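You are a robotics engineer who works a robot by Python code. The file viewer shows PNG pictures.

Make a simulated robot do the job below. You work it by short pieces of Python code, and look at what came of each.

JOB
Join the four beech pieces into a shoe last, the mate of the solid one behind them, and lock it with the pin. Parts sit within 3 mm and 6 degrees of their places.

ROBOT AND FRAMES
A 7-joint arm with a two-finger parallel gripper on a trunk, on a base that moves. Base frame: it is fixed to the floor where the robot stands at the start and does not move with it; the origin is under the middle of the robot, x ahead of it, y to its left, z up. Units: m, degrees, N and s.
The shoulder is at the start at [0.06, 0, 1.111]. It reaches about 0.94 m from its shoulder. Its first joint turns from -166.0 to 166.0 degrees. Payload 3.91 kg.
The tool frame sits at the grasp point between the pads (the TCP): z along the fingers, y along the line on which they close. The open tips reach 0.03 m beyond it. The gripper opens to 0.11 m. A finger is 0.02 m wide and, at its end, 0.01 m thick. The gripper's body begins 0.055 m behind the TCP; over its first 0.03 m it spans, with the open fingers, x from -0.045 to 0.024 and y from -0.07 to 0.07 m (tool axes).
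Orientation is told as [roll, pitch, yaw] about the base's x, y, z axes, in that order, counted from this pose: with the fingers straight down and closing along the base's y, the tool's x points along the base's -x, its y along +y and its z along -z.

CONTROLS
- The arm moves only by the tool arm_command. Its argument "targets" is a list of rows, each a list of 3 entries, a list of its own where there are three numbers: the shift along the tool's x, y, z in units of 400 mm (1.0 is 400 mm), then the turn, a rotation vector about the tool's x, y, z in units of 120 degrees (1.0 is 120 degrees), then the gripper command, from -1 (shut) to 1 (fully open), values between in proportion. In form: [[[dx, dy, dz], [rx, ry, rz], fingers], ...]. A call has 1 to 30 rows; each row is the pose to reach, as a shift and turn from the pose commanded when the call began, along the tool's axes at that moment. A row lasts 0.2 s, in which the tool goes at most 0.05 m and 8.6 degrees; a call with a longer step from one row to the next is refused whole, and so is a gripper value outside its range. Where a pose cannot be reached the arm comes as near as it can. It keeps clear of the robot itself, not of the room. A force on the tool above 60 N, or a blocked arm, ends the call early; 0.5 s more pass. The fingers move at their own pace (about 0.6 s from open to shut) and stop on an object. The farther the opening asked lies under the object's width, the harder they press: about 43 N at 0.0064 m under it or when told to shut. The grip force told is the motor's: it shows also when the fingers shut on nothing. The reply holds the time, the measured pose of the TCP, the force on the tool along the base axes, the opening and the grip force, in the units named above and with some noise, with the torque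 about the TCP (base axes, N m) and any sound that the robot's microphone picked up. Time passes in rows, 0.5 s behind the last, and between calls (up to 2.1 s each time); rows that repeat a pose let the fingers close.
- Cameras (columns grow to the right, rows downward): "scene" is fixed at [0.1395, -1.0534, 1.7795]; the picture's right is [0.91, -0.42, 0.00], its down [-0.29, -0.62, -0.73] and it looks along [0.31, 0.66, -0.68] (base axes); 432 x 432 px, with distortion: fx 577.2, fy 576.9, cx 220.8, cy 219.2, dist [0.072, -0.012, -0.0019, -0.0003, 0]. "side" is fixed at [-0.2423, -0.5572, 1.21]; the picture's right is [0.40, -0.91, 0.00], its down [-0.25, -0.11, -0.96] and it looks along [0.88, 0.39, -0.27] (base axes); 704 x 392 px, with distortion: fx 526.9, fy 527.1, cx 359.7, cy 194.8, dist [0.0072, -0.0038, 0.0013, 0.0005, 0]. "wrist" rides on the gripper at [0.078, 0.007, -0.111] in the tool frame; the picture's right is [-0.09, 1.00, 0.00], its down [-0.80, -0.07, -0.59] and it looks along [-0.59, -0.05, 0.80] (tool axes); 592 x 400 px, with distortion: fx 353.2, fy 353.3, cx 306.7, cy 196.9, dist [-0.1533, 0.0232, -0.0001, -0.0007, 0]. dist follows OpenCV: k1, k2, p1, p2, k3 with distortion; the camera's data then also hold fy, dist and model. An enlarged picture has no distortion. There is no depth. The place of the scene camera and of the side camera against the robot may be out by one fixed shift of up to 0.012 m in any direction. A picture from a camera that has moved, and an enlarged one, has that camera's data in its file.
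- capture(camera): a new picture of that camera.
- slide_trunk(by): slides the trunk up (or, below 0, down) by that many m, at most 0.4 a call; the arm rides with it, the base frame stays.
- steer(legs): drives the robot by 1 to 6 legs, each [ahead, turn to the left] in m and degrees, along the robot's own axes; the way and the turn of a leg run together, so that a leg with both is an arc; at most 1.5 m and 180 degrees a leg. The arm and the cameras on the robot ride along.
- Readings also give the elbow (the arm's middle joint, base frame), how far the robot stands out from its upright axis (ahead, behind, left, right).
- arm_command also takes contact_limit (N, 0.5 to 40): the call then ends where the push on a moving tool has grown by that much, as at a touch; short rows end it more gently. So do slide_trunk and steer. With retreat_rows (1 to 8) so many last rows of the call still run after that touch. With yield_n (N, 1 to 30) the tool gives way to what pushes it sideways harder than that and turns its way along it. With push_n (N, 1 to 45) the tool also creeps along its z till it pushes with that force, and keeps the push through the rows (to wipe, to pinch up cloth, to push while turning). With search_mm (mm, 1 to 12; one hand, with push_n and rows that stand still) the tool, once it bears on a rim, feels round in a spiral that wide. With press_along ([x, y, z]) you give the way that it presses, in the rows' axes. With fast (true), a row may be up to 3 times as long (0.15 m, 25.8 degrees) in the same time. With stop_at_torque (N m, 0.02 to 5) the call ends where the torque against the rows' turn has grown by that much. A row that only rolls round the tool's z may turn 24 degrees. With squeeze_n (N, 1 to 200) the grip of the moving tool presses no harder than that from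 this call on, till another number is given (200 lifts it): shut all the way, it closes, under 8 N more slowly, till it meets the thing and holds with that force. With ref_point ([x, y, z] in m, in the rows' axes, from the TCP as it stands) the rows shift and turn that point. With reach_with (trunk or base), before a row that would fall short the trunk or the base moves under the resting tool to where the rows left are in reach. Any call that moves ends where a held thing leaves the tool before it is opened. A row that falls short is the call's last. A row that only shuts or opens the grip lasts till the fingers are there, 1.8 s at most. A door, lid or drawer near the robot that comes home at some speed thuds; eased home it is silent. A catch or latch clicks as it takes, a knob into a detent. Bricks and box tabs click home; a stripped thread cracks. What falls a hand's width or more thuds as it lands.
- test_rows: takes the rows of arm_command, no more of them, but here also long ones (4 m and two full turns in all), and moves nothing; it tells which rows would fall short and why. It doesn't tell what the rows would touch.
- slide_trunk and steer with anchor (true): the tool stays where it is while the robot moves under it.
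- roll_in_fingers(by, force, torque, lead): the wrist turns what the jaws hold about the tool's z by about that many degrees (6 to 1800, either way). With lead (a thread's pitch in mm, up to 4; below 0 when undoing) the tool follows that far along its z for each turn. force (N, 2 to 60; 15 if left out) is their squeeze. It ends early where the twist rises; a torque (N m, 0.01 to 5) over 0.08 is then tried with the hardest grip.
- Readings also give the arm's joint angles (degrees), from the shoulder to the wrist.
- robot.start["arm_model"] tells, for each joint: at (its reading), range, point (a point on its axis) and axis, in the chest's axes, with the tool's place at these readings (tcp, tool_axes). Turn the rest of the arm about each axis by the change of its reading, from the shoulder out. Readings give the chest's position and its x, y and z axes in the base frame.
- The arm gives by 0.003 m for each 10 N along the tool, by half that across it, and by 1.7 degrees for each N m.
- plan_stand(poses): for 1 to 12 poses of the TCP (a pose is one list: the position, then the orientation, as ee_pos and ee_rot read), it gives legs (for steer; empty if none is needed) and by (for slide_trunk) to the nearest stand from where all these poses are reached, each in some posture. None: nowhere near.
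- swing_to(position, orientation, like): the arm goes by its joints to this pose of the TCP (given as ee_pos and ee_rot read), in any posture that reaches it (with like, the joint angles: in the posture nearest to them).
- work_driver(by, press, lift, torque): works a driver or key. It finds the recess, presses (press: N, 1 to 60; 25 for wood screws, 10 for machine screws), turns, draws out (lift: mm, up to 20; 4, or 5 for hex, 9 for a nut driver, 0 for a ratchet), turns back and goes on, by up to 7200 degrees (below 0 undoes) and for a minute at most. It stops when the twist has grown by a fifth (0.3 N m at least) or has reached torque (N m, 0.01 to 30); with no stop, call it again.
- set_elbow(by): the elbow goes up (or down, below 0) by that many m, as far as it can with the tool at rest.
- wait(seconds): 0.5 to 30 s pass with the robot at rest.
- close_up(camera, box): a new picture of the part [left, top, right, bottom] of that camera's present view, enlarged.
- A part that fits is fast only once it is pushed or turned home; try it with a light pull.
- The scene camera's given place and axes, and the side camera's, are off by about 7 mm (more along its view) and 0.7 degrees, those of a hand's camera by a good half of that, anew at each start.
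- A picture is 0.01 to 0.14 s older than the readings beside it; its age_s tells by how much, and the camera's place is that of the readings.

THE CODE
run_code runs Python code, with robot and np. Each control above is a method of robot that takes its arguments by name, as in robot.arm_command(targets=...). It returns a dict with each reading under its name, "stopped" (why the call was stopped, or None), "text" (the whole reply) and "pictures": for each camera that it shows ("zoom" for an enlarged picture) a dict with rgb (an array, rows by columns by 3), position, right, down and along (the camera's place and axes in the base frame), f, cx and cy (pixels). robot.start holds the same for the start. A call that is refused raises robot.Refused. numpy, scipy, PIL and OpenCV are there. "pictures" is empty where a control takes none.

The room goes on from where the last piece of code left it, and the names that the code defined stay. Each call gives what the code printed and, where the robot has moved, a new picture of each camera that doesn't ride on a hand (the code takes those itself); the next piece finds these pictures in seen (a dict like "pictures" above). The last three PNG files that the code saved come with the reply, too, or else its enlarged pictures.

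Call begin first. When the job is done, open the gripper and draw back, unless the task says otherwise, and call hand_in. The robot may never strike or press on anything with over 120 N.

Request:
begin()

```text
The code runs in /workdir/runs/start0.
clock: 0.0
ee_pos: [0.2347, -0.383, 1.1148]
ee_rot: [0.0, 0.1, 0.0]
force: [0.1, 0.2, -0.1]
ft_torque: [0.02, 0.01, -0.04]
opening: 0.1101
finger_force: 0.0
joint angles: [20.6, 16.0, -52.4, 112.4, 14.8, 58.5, -79.7]
elbow: [0.1669, -0.0741, 1.4738]
trunk travel left (down, up): [-0.556, 0.054]
robot x, y, heading: [-0.003, 0.0009, -0.1]
stands out: [0.28, 0.25, 0.258, 0.453]
chest position: [0.0007, -0.0008, 1.1107]
chest axes: [[1.0, 0.0, 0.0], [0.0, 1.0, 0.0], [0.0, 0.0, 1.0]]
at 0 s; pictures: scene, side
```

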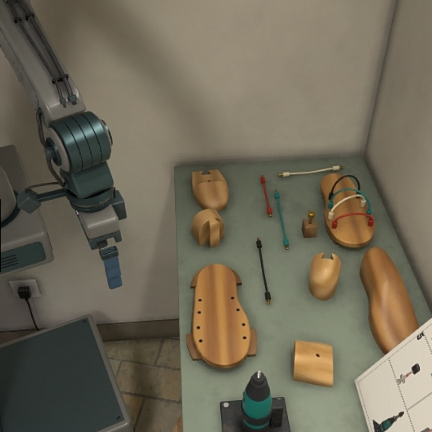

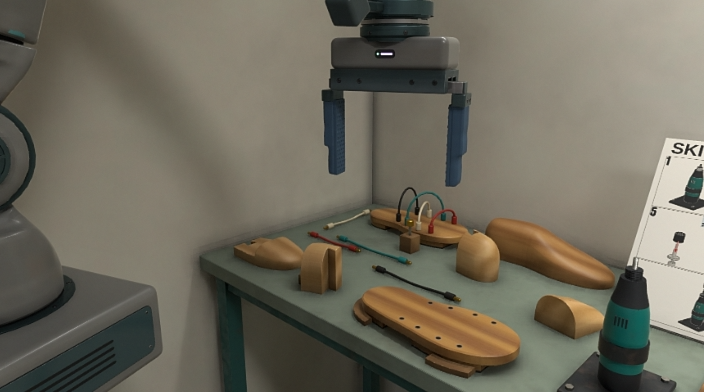

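```python
import cv2, json
from PIL import Image
print({k:v for k,v in robot.start.items() if k not in ('pictures','text')})
for k,p in robot.start['pictures'].items(): print(k,{a:b for a,b in p.items() if a!='rgb'})
r=robot.close_up(camera='scene',box=[170,150,310,290])
print({a:b for a,b in r['pictures']['zoom'].items() if a!='rgb'}, r['pictures']['zoom']['rgb'].shape)
r=robot.close_up(camera='scene',box=[280,160,432,312])
r=robot.close_up(camera='scene',box=[270,240,432,402])
```

```text
{'stopped': None, 'clock': 0.0, 'ee_pos': [0.2347, -0.383, 1.1148], 'ee_rot': [0.0, 0.1, 0.0], 'force': [0.1, 0.2, -0.1], 'ft_torque': [0.02, 0.01, -0.04], 'opening': 0.1101, 'finger_force': 0.0, 'joint angles': [20.6, 16.0, -52.4, 112.4, 14.8, 58.5, -79.7], 'elbow': [0.1669, -0.0741, 1.4738], 'trunk travel left (down, up)': [-0.556, 0.054], 'robot x, y, heading': [-0.003, 0.0009, -0.1], 'stands out': [0.28, 0.25, 0.258, 0.453], 'chest position': [0.0007, -0.0008, 1.1107], 'chest axes': [[1.0, 0.0, 0.0], [0.0, 1.0, 0.0], [0.0, 0.0, 1.0]], 'arm_model': {'at': [20.57, 15.97, -52.36, 112.42, 14.79, 58.54, -79.68], 'range': [[-164.0, 164.0], [-84.0, 118.0], [-147.0, 147.0], [2.0, 147.0], [-164.0, 164.0], [-115.0, 115.0], [-172.0, 172.0]], 'point': [[0.06, 0.0, -0.1599], [0.06, 0.0, 0.0001], [0.0894, -0.011, 0.1097], [0.1681, -0.0725, 0.3591], [0.1981, -0.1835, 0.3318], [0.2345, -0.3833, 0.2076], [0.2345, -0.3833, 0.1376]], 'axis': [[0.0, 0.0, -1.0], [0.3513, 0.9363, 0.0], [0.2576, -0.0966, 0.9614], [0.9273, 0.3043, -0.2179], [0.1527, -0.8392, -0.5219], [0.9838, 0.1791, -0.0001], [-0.0001, 0.0001, -1.0]], 'slides': [False, False, False, False, False, False, False], 'tcp': [0.2345, -0.3832, 0.0026], 'tool_axes': [[-1.0, 0.0, 0.0001], [0.0, 1.0, 0.0001], [-0.0001, 0.0001, -1.0]]}}
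scene {'position': array([ 0.1395, -1.0534,  1.7795]), 'right': array([ 0.907 , -0.4211,  0.    ]), 'down': array([-0.2871, -0.6184, -0.7316]), 'along': array([ 0.3081,  0.6636, -0.6817]), 'f': 577.2, 'cx': 220.8, 'cy': 219.2, 'fy': 576.9, 'dist': array([ 0.072 , -0.012 , -0.0019, -0.0003,  0.    ]), 'model': 'radial', 'age_s': 0.061}
wrist {'position': array([ 0.1561, -0.3763,  1.2231]), 'right': array([8.790e-02, 9.961e-01, 9.000e-04]), 'down': array([ 0.8007, -0.0712,  0.5949]), 'along': array([ 0.5926, -0.0515, -0.8038]), 'f': 353.2, 'cx': 306.7, 'cy': 196.9, 'fy': 353.3, 'dist': array([-1.533e-01,  2.320e-02, -1.000e-04, -7.000e-04,  0.000e+00]), 'model': 'radial', 'age_s': 0.046}
side {'position': array([-0.2423, -0.5572,  1.21  ]), 'right': array([ 0.4049, -0.9144,  0.    ]), 'down': array([-0.2466, -0.1092, -0.9629]), 'along': array([ 0.8805,  0.3899, -0.2697]), 'f': 526.9, 'cx': 359.7, 'cy': 194.8, 'fy': 527.1, 'dist': array([ 0.0072, -0.0038,  0.0013,  0.0005,  0.    ]), 'model': 'radial', 'age_s': 0.107}
{'position': array([ 0.1395, -1.0534,  1.7795]), 'right': array([ 0.907 , -0.4211,  0.    ]), 'down': array([-0.2871, -0.6184, -0.7316]), 'along': array([ 0.3081,  0.6636, -0.6817]), 'f': 1782.0, 'cx': 156.7, 'cy': 213.2, 'age_s': 0.061} (432, 432, 3)
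at 0 s; pictures: 002_zoom.png, 003_zoom.png, 004_zoom.png
```

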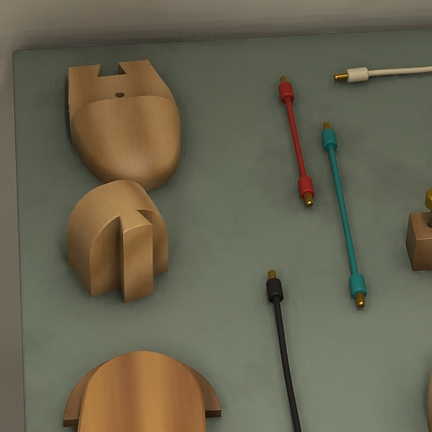

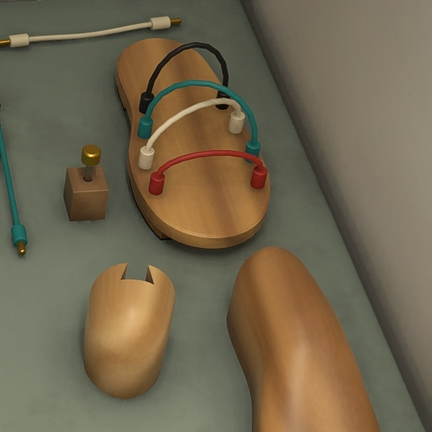

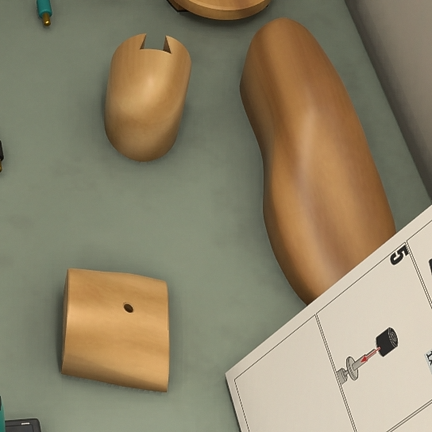

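```python
r=robot.close_up(camera='side',box=[220,215,380,305])
r=robot.close_up(camera='side',box=[380,190,630,330])
r=robot.close_up(camera='side',box=[500,270,630,345])
```

```text
at 0 s; pictures: 005_zoom.png, 006_zoom.png, 007_zoom.png
```

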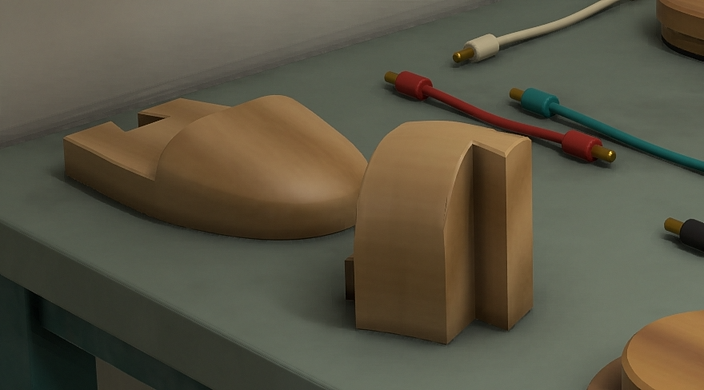

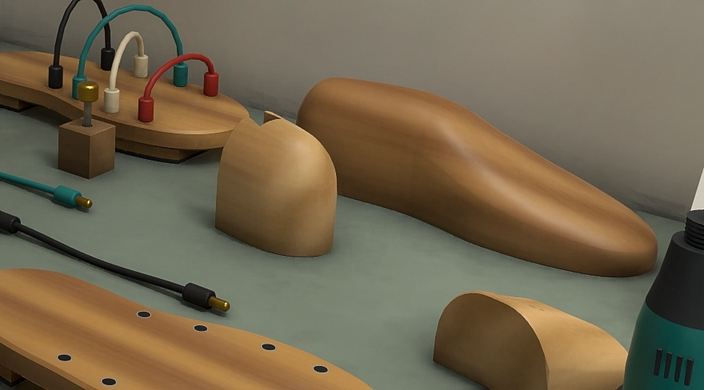

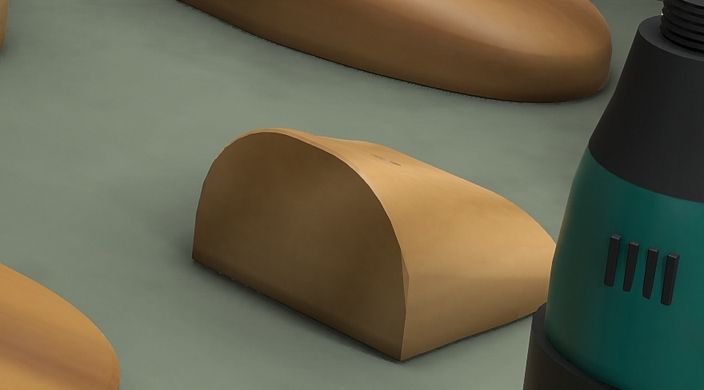

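```python
r=robot.capture(camera='wrist')
Image.fromarray(r['pictures']['wrist']['rgb']).save('w.png')
print(r['text'])
```

```text
taken
at 0 s; pictures: w.png
```

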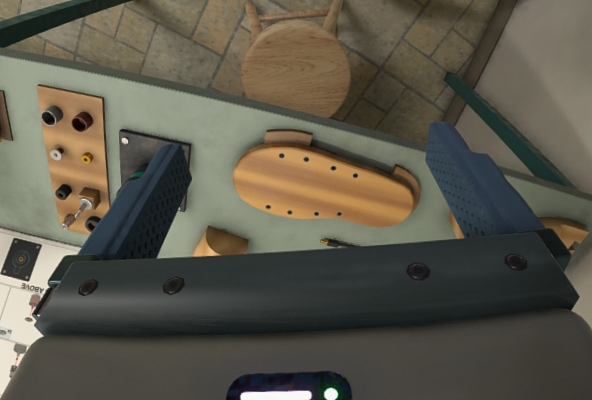

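```python
from scipy.spatial.transform import Rotation as Rot
def ray(p,u,v):
    f=p['f']; fy=p.get('fy',f)
    if 'dist' in p and p['dist'] is not None:
        K=np.array([[f,0,p['cx']],[0,fy,p['cy']],[0,0,1]])
        x,y=cv2.undistortPointsIter(np.array([[[u,v]]],float),K,np.array(p['dist'],float),None,None,(3,50,1e-9))[0,0]
    else:
        x=(u-p['cx'])/f; y=(v-p['cy'])/fy
    d=np.array(p['right'])*x+np.array(p['down'])*y+np.array(p['along'])
    return np.array(p['position'],float), d/np.linalg.norm(d)
def onz(p,u,v,z):
    o,d=ray(p,u,v); return o+d*(z-o[2])/d[2]
def tri(*obs):
    A=np.zeros((3,3));b=np.zeros(3);rs=[]
    for p,u,v in obs:
        o,d=ray(p,u,v);M=np.eye(3)-np.outer(d,d);A+=M;b+=M@o;rs.append((o,M))
    X=np.linalg.solve(A,b)
    return X,[float(np.linalg.norm(M@(X-o))) for o,M in rs]
def proj(p,X):
    X=np.atleast_2d(X)-np.array(p['position'])
    x=X@np.array(p['right']);y=X@np.array(p['down']);z=X@np.array(p['along'])
    x=x/z;y=y/z
    if 'dist' in p and p['dist'] is not None:
        k1,k2,p1,p2,k3=p['dist'];r2=x*x+y*y;k=1+k1*r2+k2*r2*r2+k3*r2**3
        x,y=x*k+2*p1*x*y+p2*(r2+2*x*x), y*k+p1*(r2+2*y*y)+2*p2*x*y
    return np.stack([p['f']*x+p['cx'],p.get('fy',p['f'])*y+p['cy']],1)
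np.set_printoptions(precision=4,suppress=True,linewidth=150)
S=robot.start['pictures']['scene'];D=robot.start['pictures']['side'];W0=robot.start['pictures']['wrist']
print('table corner',tri((S,175,166),(D,200,257)))
print('pin head',tri((S,311.5,214.5),(D,411,223)))
print('mid tongue bottom',tri((S,170+128*140/432,150+302*140/432),(D,220+508*160/704,215+330*160/704)))
print('toe corner',tri((S,170+68*140/432,150+68*140/432),(D,220+65*160/704,215+137*160/704)))
print('drill tip',tri((S,259,373),(D,635,259)))
print('black plug',tri((S,269,303),(D,460,300)))
```

```text
table corner (array([0.5644, 0.1665, 0.7858]), [0.00029170588221368515, 0.00029170588221383596])
pin head (array([ 0.7576, -0.2312,  0.8563]), [0.0007406449142452683, 0.0007406449142453384])
mid tongue bottom (array([ 0.5233, -0.1725,  0.7934]), [0.0018722515177832081, 0.0018722515177830832])
toe corner (array([0.5841, 0.0893, 0.8143]), [0.0013509926745242694, 0.0013509926745241898])
drill tip (array([ 0.4082, -0.6187,  0.973 ]), [0.0004732553429521256, 0.000473255342952082])
black plug (array([ 0.5645, -0.3843,  0.8003]), [0.0003946637211128153, 0.00039466372111270233])
at 0 s; pictures: none, as the robot has not moved
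```

```python
for n,(u,v),z in [('tab FL',(175,166),.79),('tab near',(183,431),.79),('tab back L',(364,155),.79),('tab back R',(431,290),.79),('toe',(210,190),.81),('toe tip',(214,209),.80),('mid',(208,228),.82),('heel',(324,276),.82),('cap',(313,362),.81),('pin',(310,228),.81),('solid heel',(375,255),.83),('solid toe',(400,350),.81),('sole top',(215,265),.81),('sole bot',(224,364),.81),('drill',(258,420),.8),('sign',(356,381),1.05)]:
    print(n,onz(S,u,v,z))
# top view
xs=np.arange(0.2,1.1,0.001); ys=np.arange(-0.8,0.25,0.001)
def topview(p,z,x0,x1,y0,y1,res):
    X,Y=np.meshgrid(np.arange(x1,x0,-res),np.arange(y1,y0,-res),indexing='ij')
    uv=proj(p,np.stack([X.ravel(),Y.ravel(),np.full(X.size,z)],1)).astype(np.float32).reshape(*X.shape,2)
    return cv2.remap(p['rgb'],uv[...,0],uv[...,1],cv2.INTER_CUBIC)
im=topview(S,0.79,0.2,1.1,-0.8,0.25,0.001)
for x in np.arange(0.2,1.1,.1):
    cv2.line(im,(0,int((1.1-x)*1000)),(15,int((1.1-x)*1000)),(255,255,0));cv2.putText(im,'%.1f'%x,(16,int((1.1-x)*1000)),0,.4,(255,255,0))
for y in np.arange(-.8,.25,.1):
    cv2.line(im,(int((.25-y)*1000),0),(int((.25-y)*1000),15),(255,255,0));cv2.putText(im,'%.1f'%y,(int((.25-y)*1000),28),0,.4,(255,255,0))
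Image.fromarray(im).save('top.png')
```

```text
tab FL [0.5626 0.1608 0.79  ]
tab near [ 0.2904 -0.5676  0.79  ]
tab back L [ 1.0678 -0.0191  0.79  ]
tab back R [ 0.9101 -0.4933  0.79  ]
toe [0.5992 0.0034 0.81  ]
toe tip [ 0.5825 -0.0582  0.8   ]
mid [ 0.5322 -0.1346  0.82  ]
heel [ 0.7018 -0.3815  0.82  ]
cap [ 0.5686 -0.5537  0.81  ]
pin [ 0.7603 -0.229   0.81  ]
solid heel [ 0.8337 -0.3829  0.83  ]
solid toe [ 0.7382 -0.601   0.81  ]
sole top [ 0.5015 -0.2425  0.81  ]
sole bot [ 0.41   -0.4855  0.81  ]
drill [ 0.4192 -0.6103  0.8   ]
sign [ 0.5011 -0.7292  1.05  ]
at 0 s; pictures: top.png
```

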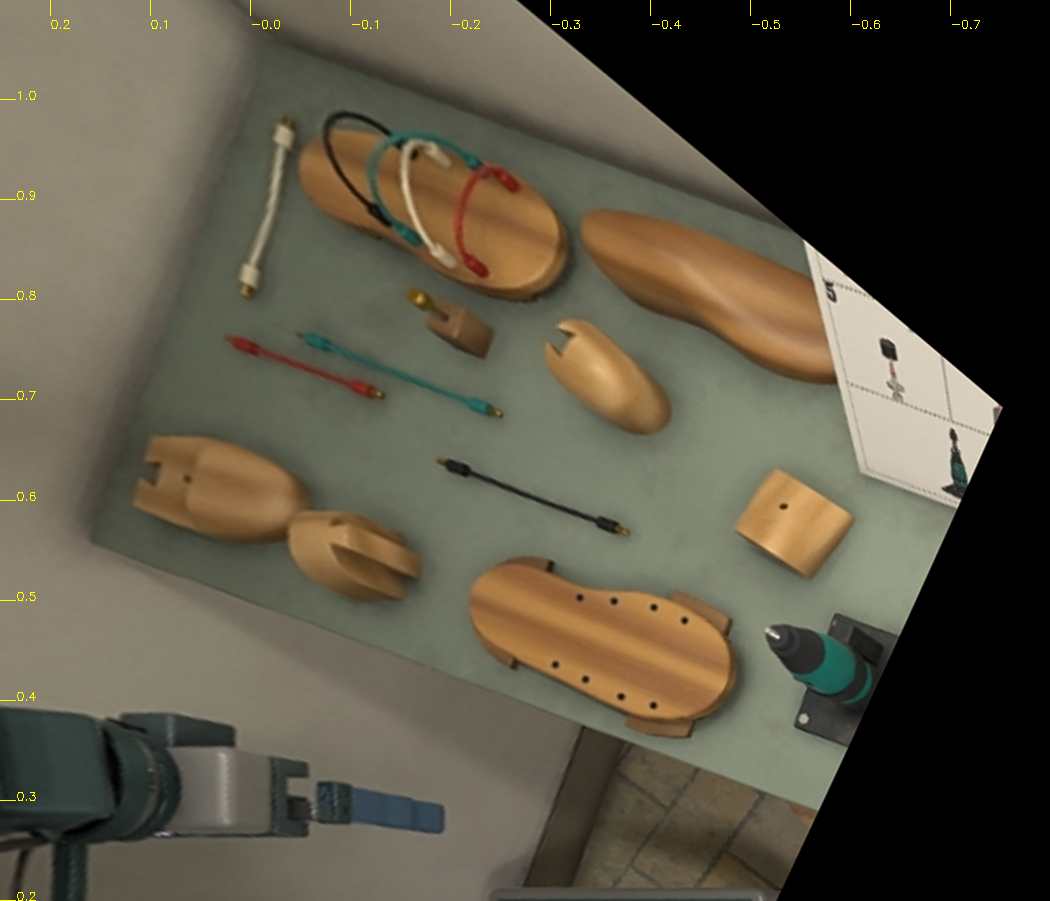

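```python
for (u,v) in [(105,342),(178,337)]: print('wall floor',onz(S,u,v,0))
print('corner',tri((S,366,150),(D,373,190)),tri((S,398,5),(D,373,100)))
o,d=ray(S,366,150);o2,d2=ray(S,398,5);n1=np.cross(d,d2)
o3,d3=ray(D,373,190);o4,d4=ray(D,373,100);n2=np.cross(d3,d4)
for z in (.8,1.1): print(np.linalg.solve(np.array([n1[:2],n2[:2]]),np.array([n1@o-n1[2]*z,n2@o3-n2[2]*z])))
R0=np.diag([-1.,1,-1])
def RR(rpy): return Rot.from_euler('xyz',rpy,degrees=True).as_matrix()@R0
def rpy(R): return Rot.from_matrix(R@R0.T).as_euler('xyz',degrees=True)
last=robot.start
G=1.0
def state(r):
    global last
    if 'ee_pos' in r: last=r
    return r
def cur(): return np.array(last['ee_pos'],float),RR(last['ee_rot'])
def brief(r=None):
    r=r or last
    print({k:r.get(k) for k in ('clock','ee_pos','ee_rot','force','ft_torque','opening','finger_force','stopped','joint angles','elbow')})
def rows_to(p,R,g,step=0.04,astep=7.5,p0=None,R0_=None,hold=0):
    if p0 is None: p0,R0_=cur()
    d=R0_.T@(np.array(p)-p0); rv=Rot.from_matrix(R0_.T@R).as_rotvec(degrees=True)
    n=max(1,int(np.ceil(max(np.linalg.norm(d)/step,np.linalg.norm(rv)/astep))))
    rows=[[list(d*(i/n)/.4),list(rv*(i/n)/120),g] for i in range(1,n+1)]
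    return rows+[rows[-1]]*hold
for p,e in [([.5,-.15,1.05],[0,0,-20]),([.55,-.05,1.0],[0,0,-20]),([.7,-.38,.85],[0,0,-20]),([.76,-.23,.86],[0,0,-20]),([.57,-.55,.82],[0,0,-20]),([.6,0.02,.82],[0,0,-20])]:
    print(p,robot.test_rows(targets=rows_to(p,RR(e),1,step=.1,astep=20))['text'])
```

```text
wall floor [0.2805 0.2579 0.    ]
wall floor [0.5305 0.1648 0.    ]
corner (array([ 1.0573, -0.0279,  0.8252]), [0.007766472667317638, 0.007766472667317778]) (array([1.1896, 0.0702, 1.1059]), [0.05546848080538686, 0.055468480805386834])
[ 1.075  -0.0148]
[ 1.0788 -0.011 ]
[0.5, -0.15, 1.05] every row is in reach
[0.55, -0.05, 1.0] every row is in reach
[0.7, -0.38, 0.85] would fall short: row 6 (row 6: the arm is stretched; short by 0.016 m and 1.0 degrees; no clear posture reaches the last pose from here; it does with the base 0.1 m ahead and 0.0 to the left; it does with the tool turned by [-10.0, -28.0, 0.0] degrees about the base axes; with reach_with the robot looks for a place from which the rows are in reach)
[0.76, -0.23, 0.86] would fall short: row 7 (row 7: the arm is stretched; short by 0.006 m and 0.0 degrees; no clear posture reaches the last pose from here; it does with the base 0.1 m ahead and 0.0 to the left; it does with the tool turned by [13.0, -27.0, 0.0] degrees about the base axes; with reach_with the robot looks for a place from which the rows are in reach)
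[0.57, -0.55, 0.82] would fall short: row 5 (row 5: the arm is stretched; short by 0.026 m and 1.0 degrees; no clear posture reaches the last pose from here; it does with the base 0.2 m ahead and 0.0 to the left; it does with the tool turned by [-10.0, -28.0, 0.0] degrees about the base axes; with reach_with the robot looks for a place from which the rows are in reach)
[0.6, 0.02, 0.82] every row is in reach
at 0 s; pictures: scene, side
```

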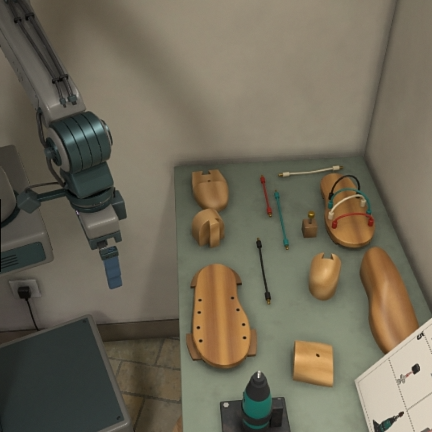

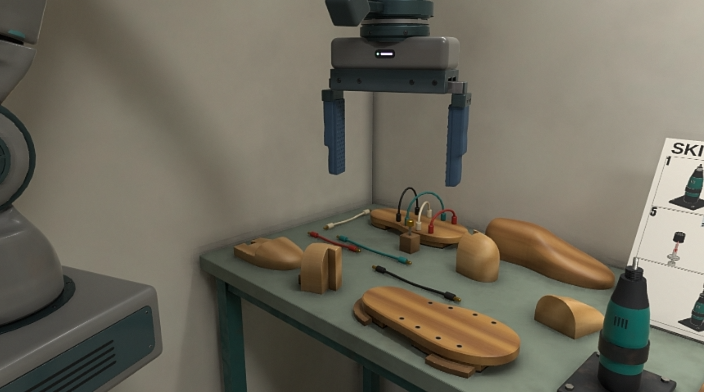

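```python
th=np.radians(-20.4);A_=np.array([np.cos(th),np.sin(th),0]);B_=np.array([-np.sin(th),np.cos(th),0])
def ab(p): return np.array([np.dot(p[:2],A_[:2]),np.dot(p[:2],B_[:2])])
def fromab(a,b,z): return A_*a+B_*b+np.array([0,0,z])
for z in (.45,.55):
  for uv in [(298,70),(298,20),(243,70),(352,70)]:
    p=onz(W0,*uv,z);print(z,uv,p,ab(p))
for uv in [(252,3),(336,3),(448,78)]:
    p=onz(W0,*uv,0);print(uv,p,ab(p))
print(robot.plan_stand(poses=[[.7,-.38,.85,0,0,-20],[.76,-.23,.86,0,0,-20],[.57,-.55,.82,0,0,-20],[.6,.02,.82,0,0,-20]])['text'])
r=robot.close_up(camera='scene',box=[0,250,182,432])
r=robot.close_up(camera='wrist',box=[150,0,450,200])
```

```text
0.45 (298, 70) [ 0.3807 -0.4144  0.45  ] [ 0.5013 -0.2557]
0.45 (298, 20) [ 0.276  -0.4039  0.45  ] [ 0.3995 -0.2823]
0.45 (243, 70) [ 0.3687 -0.5345  0.45  ] [ 0.5319 -0.3725]
0.45 (352, 70) [ 0.3904 -0.2965  0.45  ] [ 0.4692 -0.1418]
0.55 (298, 70) [ 0.3517 -0.4095  0.55  ] [ 0.4723 -0.2612]
0.55 (298, 20) [ 0.2605 -0.4003  0.55  ] [ 0.3837 -0.2844]
0.55 (243, 70) [ 0.3412 -0.5141  0.55  ] [ 0.499  -0.3629]
0.55 (352, 70) [ 0.3601 -0.3068  0.55  ] [ 0.4444 -0.1621]
(252, 3) [ 0.2783 -0.5603  0.    ] [ 0.4561 -0.4282]
(336, 3) [ 0.3032 -0.2944  0.    ] [ 0.3868 -0.1703]
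(448, 78) [0.5757 0.0956 0.    ] [0.5063 0.2902]
legs: [[0.225, 0.0], [0.0, -15.0]]
by: 0.0
at 0 s; pictures: scene, side, 017_zoom.png, 018_zoom.png
```

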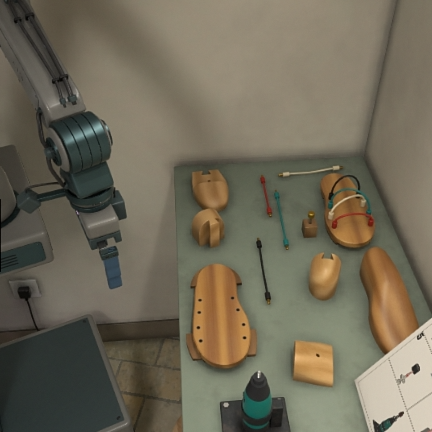

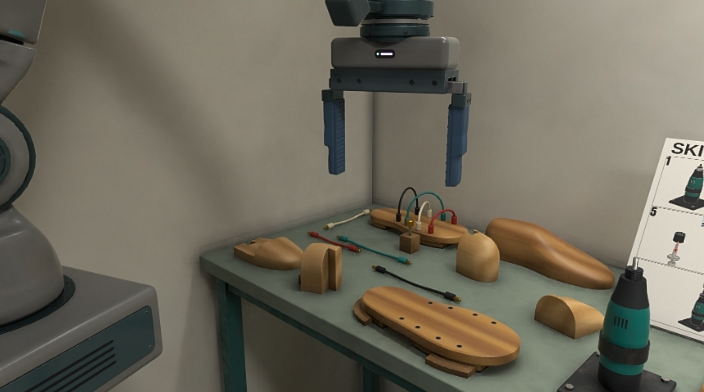

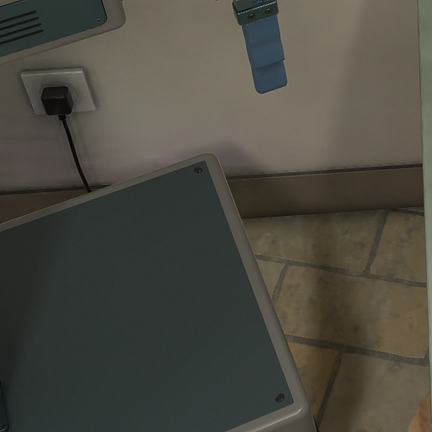

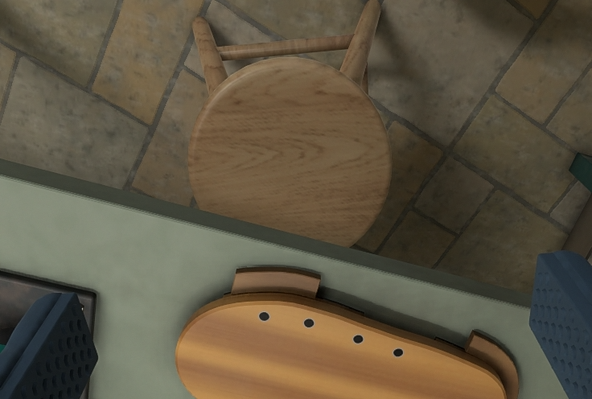

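```python
for z in (.2,.25,.3,.35,.4):
    print(z,onz(S,90,315,z),onz(S,132,420,z))
for uv in [(250,10),(338,0),(255,30),(326,30)]:
    for z in (0,0.1):
        p=onz(W0,*uv,z);print(uv,z,p,ab(p),np.hypot(*p[:2]))
```

```text
0.2 [0.25  0.238 0.2  ] [ 0.259 -0.184  0.2  ]
0.25 [0.2465 0.1971 0.25  ] [ 0.2552 -0.2115  0.25  ]
0.3 [0.243  0.1562 0.3   ] [ 0.2514 -0.2391  0.3   ]
0.35 [0.2395 0.1153 0.35  ] [ 0.2476 -0.2666  0.35  ]
0.4 [0.236  0.0745 0.4   ] [ 0.2439 -0.2941  0.4   ]
(250, 10) 0 [ 0.2989 -0.5701  0.    ] [ 0.4789 -0.4301] 0.6436799065444367
(250, 10) 0.1 [ 0.2873 -0.5542  0.1   ] [ 0.4624 -0.4193] 0.6242342813081031
(338, 0) 0 [ 0.2945 -0.2876  0.    ] [ 0.3762 -0.1669] 0.4116089538047625
(338, 0) 0.1 [ 0.2832 -0.2948  0.1   ] [ 0.3682 -0.1777] 0.40879262500335206
(255, 30) 0 [ 0.3634 -0.5637  0.    ] [ 0.5371 -0.4017] 0.6707104658450767
(255, 30) 0.1 [ 0.3465 -0.5484  0.1   ] [ 0.5159 -0.3932] 0.6486745034963018
(326, 30) 0 [ 0.3853 -0.3316  0.    ] [ 0.4768 -0.1765] 0.5083828554361454
(326, 30) 0.1 [ 0.3666 -0.3353  0.1   ] [ 0.4605 -0.1864] 0.4967860396522414
at 0 s; pictures: none, as the robot has not moved
```

```python
r=state(robot.steer(legs=[[0,-20.4],[0.08,0]]));print(r['text'])
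for p,e in [([.7,-.38,.85],[0,0,-20]),([.76,-.23,.86],[0,0,-20]),([.57,-.55,.82],[0,0,-20]),([.6,0.02,.82],[0,0,-20])]:
    print(p,robot.test_rows(targets=rows_to(p,RR(e),1,step=.1,astep=20))['text'])
```

```text
clock: 2.4
ee_pos: [0.1617, -0.4682, 1.1134]
ee_rot: [0.1, 0.1, -20.3]
force: [0.3, 0.9, -0.4]
ft_torque: [0.01, 0.0, 0.03]
opening: 0.1101
finger_force: 0.0
joint angles: [20.5, 15.9, -52.4, 112.5, 14.7, 58.5, -79.6]
elbow: [0.2074, -0.1568, 1.4675]
trunk travel left (down, up): [-0.556, 0.054]
robot x, y, heading: [0.0764, -0.0308, -20.3]
stands out: [0.28, 0.251, 0.258, 0.453]
chest position: [0.0749, -0.0289, 1.1114]
chest axes: [[0.9376, -0.3478, -0.0006], [0.3478, 0.9376, 0.0001], [0.0005, -0.0003, 1.0]]
[0.7, -0.38, 0.85] every row is in reach
[0.76, -0.23, 0.86] every row is in reach
[0.57, -0.55, 0.82] every row is in reach
[0.6, 0.02, 0.82] every row is in reach
at 2 s; pictures: scene, side
```

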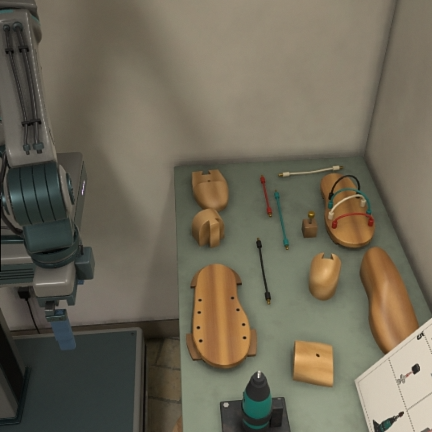

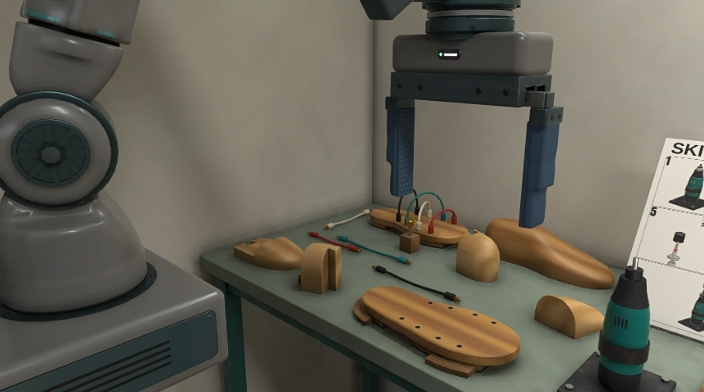

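```python
def go(p,e,g=None,step=0.04,astep=7.5,hold=0,**kw):
    global G
    if g is not None: G=g
    R=RR(e) if np.shape(e)==(3,) else e
    rows=rows_to(p,R,G,step,astep,hold=hold)
    if len(rows)>30:
        k=25
        r=state(robot.arm_command(targets=rows[:k],**kw))
        if r['stopped']: print('STOP',r['stopped']);return r
        return go(p,e,None,step,astep,hold,**kw)
    r=state(robot.arm_command(targets=rows,**kw))
    if r['stopped']: print('STOP',r['stopped'])
    return r
views={}
def snap(name,box=None,cam='wrist',save=True):
    if box is None:
        r=robot.capture(camera=cam);p=r['pictures'][cam]
    else:
        r=robot.close_up(camera=cam,box=[int(b) for b in box]);p=r['pictures']['zoom']
    p=dict(p);p['ee']=(np.array(last['ee_pos']),np.array(last['ee_rot']));p['box']=box;p['cam']=cam
    views[name]=p
    if save: Image.fromarray(p['rgb']).save(name+'.png')
    return p
r=go([0.35,-0.30,1.1],[0,0,-20.4]);brief()
r=go([0.47,-0.05,1.0],[0,0,-20.4]);brief()
print(r['text']); print(r['pictures'].keys())
snap('v1');
```

```text
{'clock': 4.2, 'ee_pos': [0.3503, -0.2988, 1.0997], 'ee_rot': [-0.2, 0.1, -20.4], 'force': [-0.4, 0.0, -0.2], 'ft_torque': [0.0, 0.05, 0.04], 'opening': 0.1101, 'finger_force': 0.1, 'stopped': None, 'joint angles': [-9.3, -0.6, -37.5, 128.6, -0.7, 51.8, -27.7], 'elbow': [0.1532, -0.0754, 1.4924]}
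{'clock': 6.4, 'ee_pos': [0.4701, -0.0515, 0.9998], 'ee_rot': [0.0, 0.0, -20.3], 'force': [0.3, 0.4, -0.3], 'ft_torque': [0.03, 0.01, -0.03], 'opening': 0.1101, 'finger_force': 0.0, 'stopped': None, 'joint angles': [-35.2, 12.0, -16.5, 134.6, 6.0, 34.1, 14.1], 'elbow': [0.2449, -0.0303, 1.476]}
clock: 6.4
ee_pos: [0.4701, -0.0515, 0.9998]
ee_rot: [0.0, 0.0, -20.3]
force: [0.3, 0.4, -0.3]
ft_torque: [0.03, 0.01, -0.03]
opening: 0.1101
finger_force: 0.0
joint angles: [-35.2, 12.0, -16.5, 134.6, 6.0, 34.1, 14.1]
elbow: [0.2449, -0.0303, 1.476]
joints allow a turn about the tool's z of: [220.0, -200.0]
trunk travel left (down, up): [-0.556, 0.054]
robot x, y, heading: [0.0764, -0.0308, -20.3]
stands out: [0.434, 0.251, 0.258, 0.258]
chest position: [0.0744, -0.0287, 1.1111]
chest axes: [[0.9375, -0.3479, -0.0001], [0.3479, 0.9375, 0.0001], [0.0001, -0.0001, 1.0]]
dict_keys([])
at 6 s; pictures: scene, side, v1.png
```

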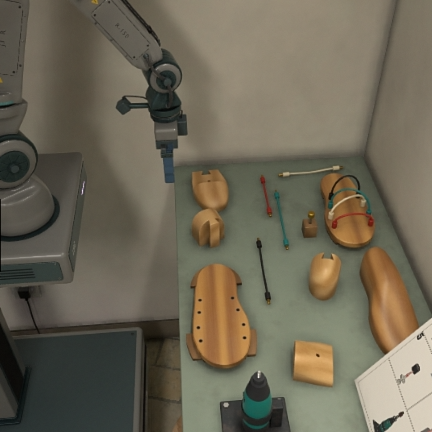

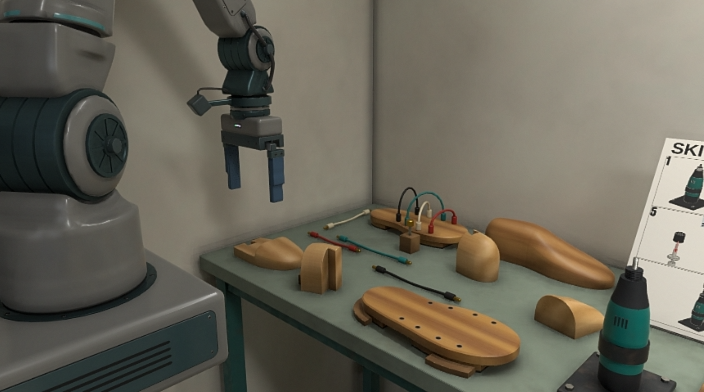

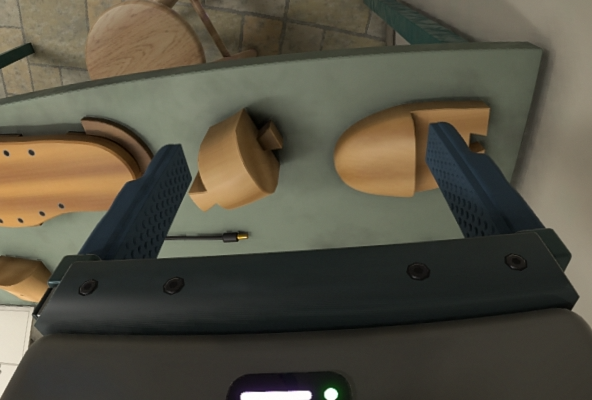

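```python
CAM_P=np.array([0.078,0.007,-0.111])
def campose(target,dist,e,off=-15):
    # put camera so that target is at dist, `off` deg above optical axis (toward picture top)
    R=RR(e); al=np.array([-0.5926,-0.0515,0.8038]); dn=np.array([-0.8007,-0.0712,-0.5949])
    d=al*np.cos(np.radians(off))+dn*np.sin(np.radians(off))
    return np.array(target)-R@d*dist-R@CAM_P
def around(p,X,r):
    uv=proj(p,X)[0]; z=np.dot(np.array(X)-p['position'],p['along']); h=p['f']*r/z
    w=h*1.48
    l=min(max(uv[0]-w,0),592-2*w);t=min(max(uv[1]-h,0),400-2*h)
    return [l,t,l+2*w,t+2*h]
def look(name,X,r):
    p=snap(name+'_f',save=False)
    return snap(name,around(p,X,r))
MID=np.array([0.535,-0.125,0.81]);TOE=np.array([0.6,0.035,0.81])
e=[0,20,-20.4]
p=campose(MID,0.27,e);print(p)
go(p,e);brief()
look('mid1',MID,0.055)
Image.fromarray(views['mid1_f']['rgb']).save('f.png')
```

```text
[ 0.5623 -0.1336  0.9488]
{'clock': 7.7, 'ee_pos': [0.561, -0.1341, 0.9493], 'ee_rot': [-0.1, 19.9, -20.5], 'force': [-0.4, -0.7, 0.1], 'ft_torque': [-0.02, -0.01, -0.01], 'opening': 0.1101, 'finger_force': 0.0, 'stopped': None, 'joint angles': [-18.9, 37.9, -14.4, 104.2, 12.4, 59.5, -2.4], 'elbow': [0.3958, -0.0643, 1.3867]}
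at 8 s; pictures: scene, side, mid1.png, f.png
```

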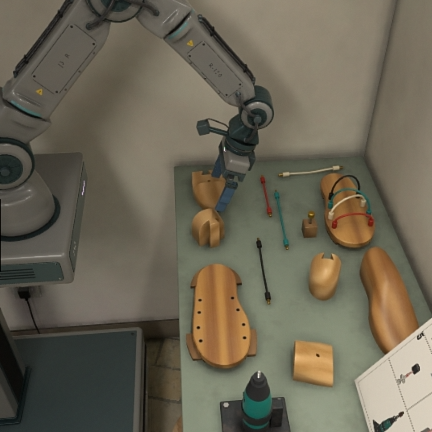

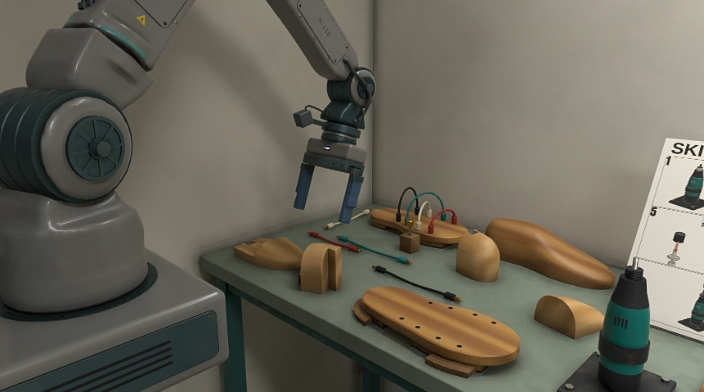

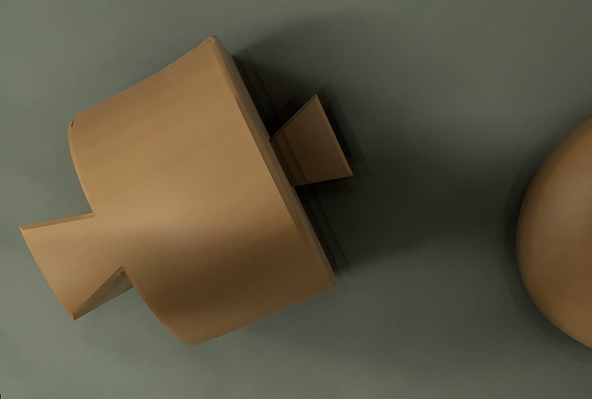

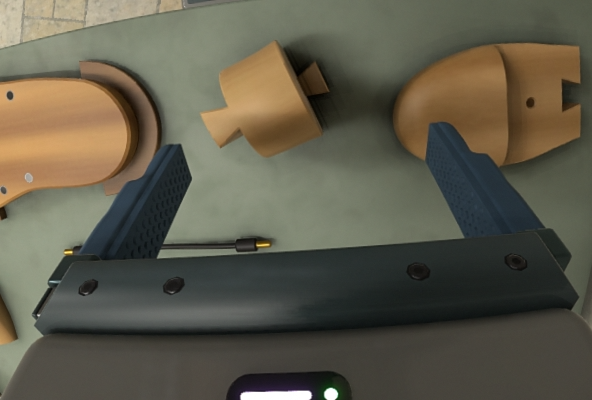

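```python
TOE=np.array([0.6,0.03,0.81])
p=campose(TOE,0.28,e,off=-17);print(p,ab(p))
go(p,e);brief()
look('toe1',TOE,0.06)
look('toe1g',np.array([0.615,0.075,0.81]),0.035)
look('mid2',MID,0.055)
```

```text
[0.636  0.0176 0.9589] [0.59   0.2382]
{'clock': 9.3, 'ee_pos': [0.638, 0.02, 0.9607], 'ee_rot': [0.3, 19.7, -20.3], 'force': [0.5, 0.3, 0.3], 'ft_torque': [0.01, 0.01, -0.02], 'opening': 0.1101, 'finger_force': 0.0, 'stopped': None, 'joint angles': [-31.1, 43.8, -9.4, 88.8, 15.6, 67.0, 14.7], 'elbow': [0.4169, 0.0004, 1.3599]}
at 9 s; pictures: scene, side, toe1.png, toe1g.png, mid2.png
```

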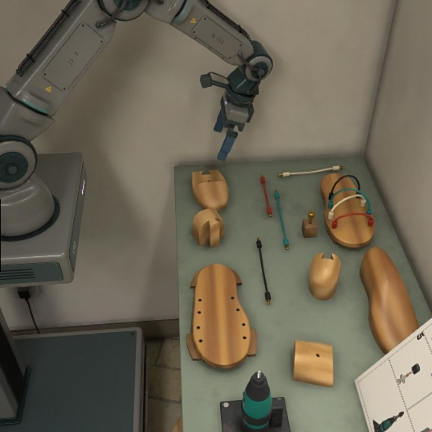

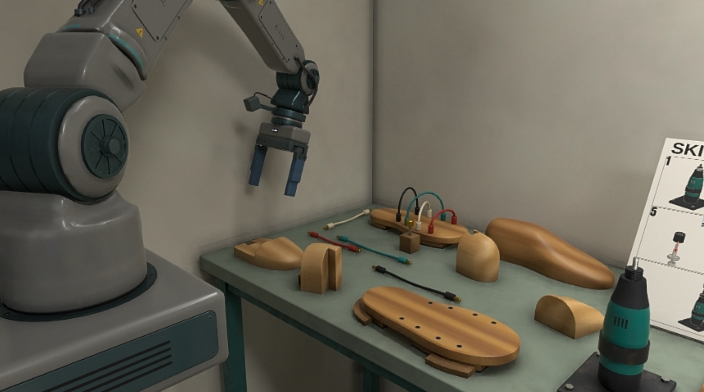

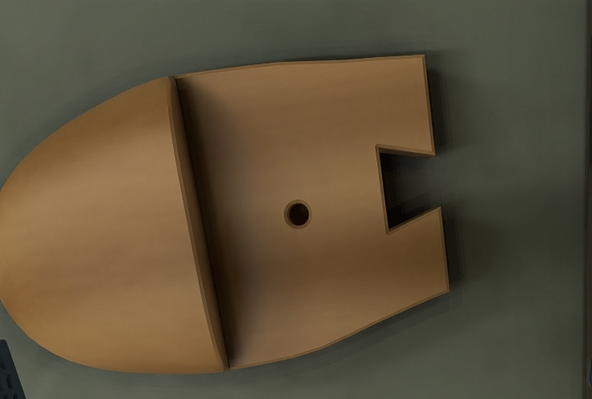

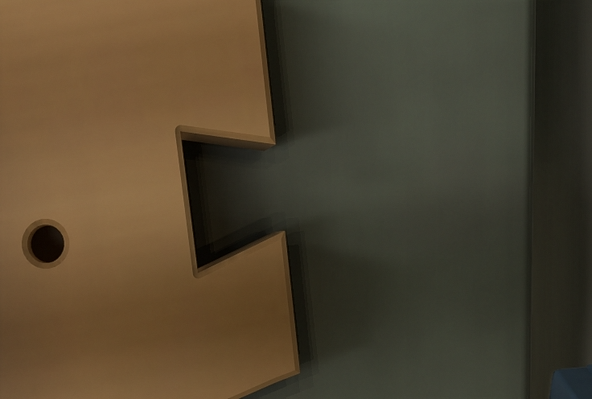

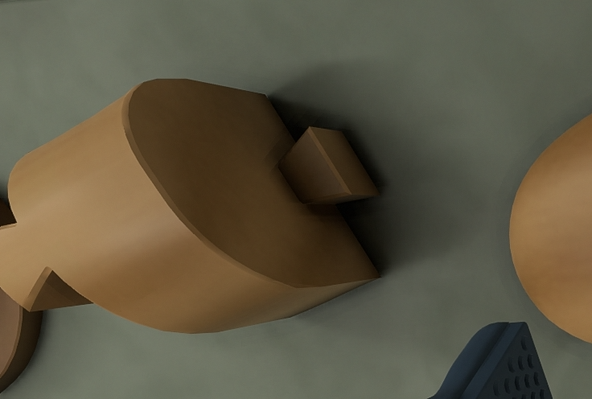

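```python
L=[]
for i in range(6):
    r=robot.capture(camera='wrist');p=r['pictures']['wrist'];print(p['position'],p['along'],p['right'],r.get('ee_pos'),r.get('clock'))
for i in range(6):
    r=state(robot.wait(seconds=0.5));print(r['ee_pos'],r['ee_rot'],r['joint angles'],r['clock'],r['force'])
    p=robot.capture(camera='wrist')['pictures']['wrist'];print('   ',p['position'],p['along'],p['right'])
```

```text
[0.606  0.0388 1.0912] [ 0.2508 -0.1452 -0.9571] [ 0.4238  0.9055 -0.0263] None None
[0.606  0.0388 1.0912] [ 0.2508 -0.1452 -0.9571] [ 0.4238  0.9055 -0.0263] None None
[0.606  0.0388 1.0912] [ 0.2508 -0.1452 -0.9571] [ 0.4238  0.9055 -0.0263] None None
[0.606  0.0388 1.0912] [ 0.2508 -0.1452 -0.9571] [ 0.4238  0.9055 -0.0263] None None
[0.606  0.0388 1.0912] [ 0.2508 -0.1452 -0.9571] [ 0.4238  0.9055 -0.0263] None None
[0.606  0.0388 1.0912] [ 0.2508 -0.1452 -0.9571] [ 0.4238  0.9055 -0.0263] None None
[0.638, 0.0197, 0.9605] [0.3, 19.7, -20.3] [-31.1, 43.8, -9.4, 88.9, 15.6, 66.9, 14.6] 9.8 [0.2, 0.4, 0.1]
    [0.6059 0.0384 1.0911] [ 0.2515 -0.1445 -0.957 ] [ 0.4241  0.9053 -0.0252]
[0.6379, 0.0196, 0.9605] [0.3, 19.7, -20.3] [-31.1, 43.7, -9.4, 88.9, 15.6, 66.9, 14.6] 10.3 [0.3, 0.1, 0.3]
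    [0.6058 0.0383 1.0911] [ 0.2515 -0.1445 -0.957 ] [ 0.424   0.9054 -0.0253]
[0.638, 0.0196, 0.9605] [0.3, 19.7, -20.3] [-31.1, 43.8, -9.4, 88.9, 15.6, 66.9, 14.6] 10.8 [-0.1, 0.3, 0.5]
    [0.6059 0.0383 1.0911] [ 0.2515 -0.1445 -0.957 ] [ 0.4239  0.9054 -0.0253]
[0.638, 0.0196, 0.9605] [0.3, 19.7, -20.3] [-31.1, 43.8, -9.4, 88.9, 15.6, 66.9, 14.6] 11.3 [0.4, 0.3, 0.4]
    [0.6059 0.0383 1.0911] [ 0.2515 -0.1445 -0.957 ] [ 0.4239  0.9054 -0.0253]
[0.638, 0.0196, 0.9605] [0.3, 19.7, -20.3] [-31.1, 43.8, -9.4, 88.9, 15.6, 66.9, 14.6] 11.8 [-0.3, 0.3, -0.2]
    [0.6059 0.0383 1.0911] [ 0.2515 -0.1445 -0.957 ] [ 0.4239  0.9054 -0.0253]
[0.638, 0.0196, 0.9605] [0.3, 19.7, -20.3] [-31.1, 43.8, -9.4, 88.9, 15.6, 66.9, 14.6] 12.3 [0.5, 0.6, 0.0]
    [0.6059 0.0383 1.0911] [ 0.2515 -0.1445 -0.957 ] [ 0.4239  0.9054 -0.0253]
at 12 s; pictures: scene, side
```

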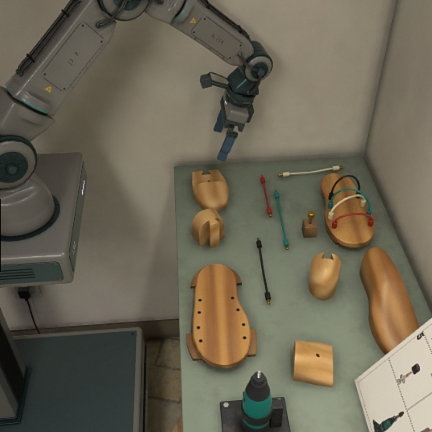

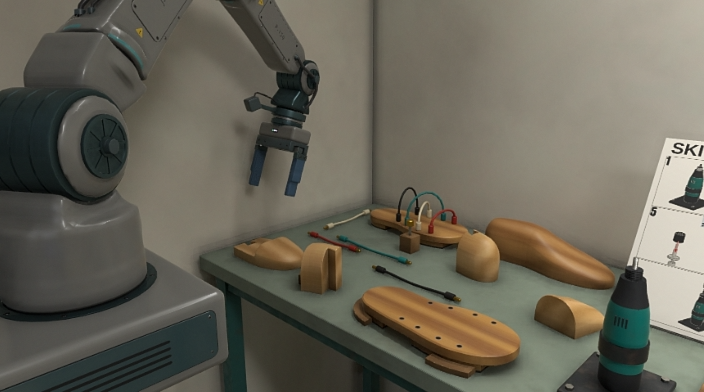

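```python
CMD=list(cur())
def rel_rows(poses,gs):
    p0,Rc=CMD
    return [[[float(x) for x in Rc.T@(np.array(p)-p0)/.4],[float(x) for x in Rot.from_matrix(Rc.T@R).as_rotvec(degrees=True)/120],float(g)] for (p,R),g in zip(poses,gs)]
def interp(p,R,step,astep,p0=None,Rc=None):
    if p0 is None: p0,Rc=CMD
    p=np.array(p,float);rv=Rot.from_matrix(Rc.T@R).as_rotvec()
    n=max(1,int(np.ceil(max(np.linalg.norm(p-p0)/step,np.degrees(np.linalg.norm(rv))/astep))))
    return [(p0+(p-p0)*i/n,Rc@Rot.from_rotvec(rv*i/n).as_matrix()) for i in range(1,n+1)]
def go(p,e=None,g=None,step=0.035,astep=7.0,hold=1,**kw):
    global G,CMD
    if g is not None: G=g
    R=CMD[1] if e is None else (RR(e) if np.shape(e)==(3,) else e)
    ps=interp(p,R,step,astep);ps=ps+[ps[-1]]*hold
    while ps:
        ch,ps=ps[:30],ps[30:]
        r=state(robot.arm_command(targets=rel_rows(ch,[G]*len(ch)),**kw))
        if r['stopped']:
            print('STOP',r['stopped']);CMD=list(cur());return r
        CMD=[ch[-1][0].copy(),ch[-1][1].copy()]
    return r
def err():
    p,R=cur();return np.round((p-CMD[0])*1000,1),np.round(Rot.from_matrix(R@CMD[1].T).as_rotvec(degrees=True),2)
def settle(t=0.5): return state(robot.wait(seconds=t))
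SOLE=onz(S,217,318,0.815);print(SOLE)
go([0.58,-0.15,1.02],[0,15,-20.4])
cal=[]
for i,(pi,ya,ds,off) in enumerate([(20,-20,.28,-14),(0,-20,.30,-12),(18,30,.28,-14),(0,60,.30,-12)]):
    e=[0,pi,ya];p=campose(SOLE,ds,e,off)
    go(p,e);settle();print(p,err(),last['joint angles'],last['elbow'])
    look('cal%d'%i,SOLE,0.058);cal.append('cal%d'%i)
```

```text
[ 0.442  -0.3833  0.815 ]
[ 0.4648 -0.3893  0.9636] (array([-2.3, -2.4, -1.7]), array([-0.05,  0.13, -0.07])) [6.8, 41.3, -21.7, 96.5, 6.0, 62.8, -29.4] [0.3704, -0.189, 1.3721]
[ 0.4    -0.3641  0.977 ] (array([-0.7, -3.2,  1.1]), array([-0.25,  0.2 , -0.2 ])) [13.2, 23.8, -19.0, 121.8, 12.4, 36.2, -40.8] [0.278, -0.1641, 1.4427]
[ 0.4567 -0.3723  0.9643] (array([-1.9, -2.4, -0.3]), array([-0.07,  0.31, -0.03])) [5.2, 33.2, -15.2, 109.6, -12.3, 45.6, -59.8] [0.3401, -0.1628, 1.4097]
[ 0.4158 -0.4213  0.977 ] (array([ 0.1, -1.3,  1.5]), array([ 0.03,  0.45, -0.4 ])) [34.4, 28.7, 2.7, 111.1, -2.5, 40.4, -110.1] [0.2571, -0.221, 1.4265]
at 23 s; pictures: scene, side, cal1.png, cal2.png, cal3.png
```

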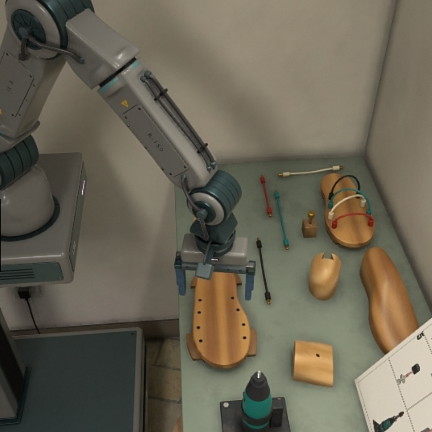

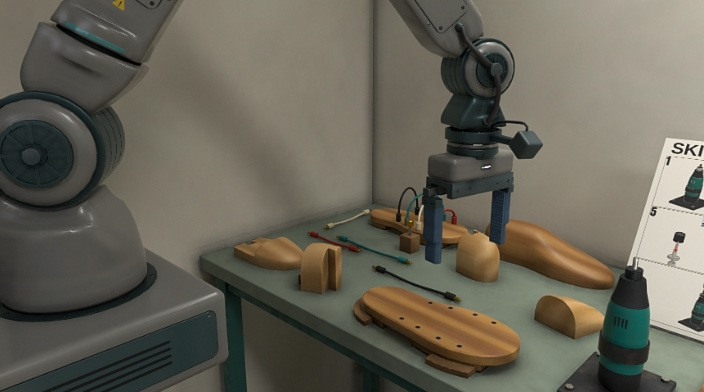

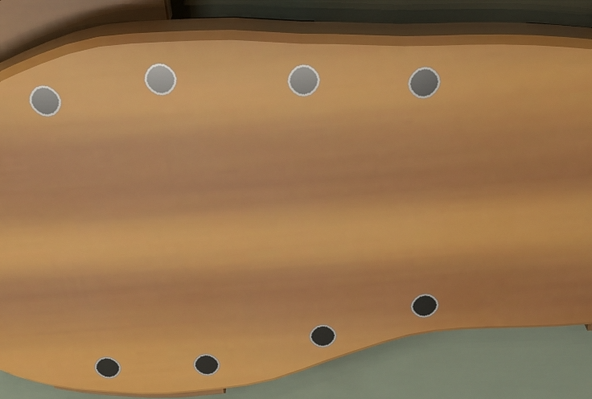

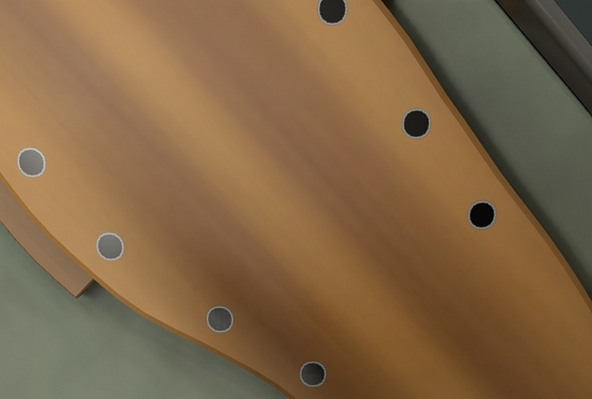

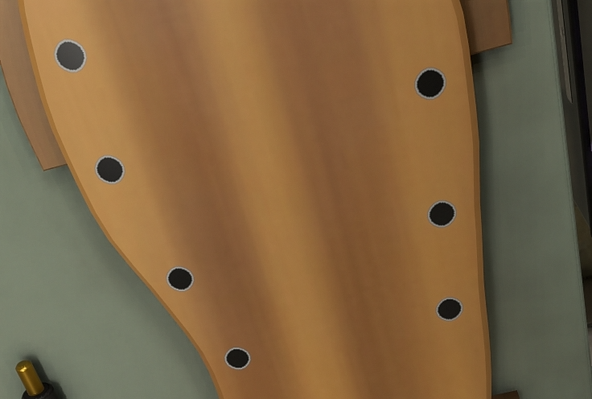

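```python
for i,(ro,pi,ya,ds,off) in enumerate([(0,15,85,.30,-14),(0,10,10,.36,-12),(0,20,-70,.28,-14),(0,0,-110,.29,-12),(0,15,-145,.30,-14),(0,-10,-60,.29,-12)],4):
    e=[ro,pi,ya];p=campose(SOLE,ds,e,off)
    go(p,e);settle();print(p,err(),last['joint angles'],last['elbow'])
    look('cal%d'%i,SOLE,0.066);cal.append('cal%d'%i)
```

```text
[ 0.4398 -0.3752  0.9849] (array([ 0.3, -1.7,  1.9]), array([ 0.13,  0.28, -0.18])) [17.5, 23.1, -4.1, 121.3, -22.4, 28.8, -107.4] [0.2741, -0.1629, 1.4493]
[ 0.4094 -0.3831  1.0406] (array([-1.1, -1.5,  0.1]), array([0.24, 0.35, 0.15])) [12.8, 21.8, -16.2, 111.4, -3.3, 53.3, -56.5] [0.2724, -0.1557, 1.449]
[ 0.452  -0.4046  0.9636] (array([-0.3, -2.2,  0.5]), array([ 0.06,  0.12, -0.07])) [12.5, 42.5, -25.7, 95.4, 23.8, 67.6, 1.1] [0.3599, -0.2163, 1.3673]
[ 0.4594 -0.3451  0.9679] (array([ 0.5, -1.7, -0.1]), array([ 0.07,  0.19, -0.  ])) [-8.8, 32.3, -38.0, 116.7, 30.0, 41.0, 41.3] [0.35, -0.1188, 1.4145]
[ 0.4372 -0.3901  0.9849] (array([-1.3, -1.6, -0.1]), array([ 0.08,  0.06, -0.07])) [3.3, 33.0, -39.5, 113.8, 47.2, 51.6, 52.5] [0.3353, -0.1634, 1.416]
[ 0.411  -0.323   0.9583] (array([-0.7, -1.2,  0.5]), array([-0.05,  0.09, -0.12])) [-1.0, 22.0, -26.8, 132.9, 21.4, 18.8, -3.2] [0.2886, -0.1199, 1.4484]
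at 40 s; pictures: scene, side, cal7.png, cal8.png, cal9.png
```

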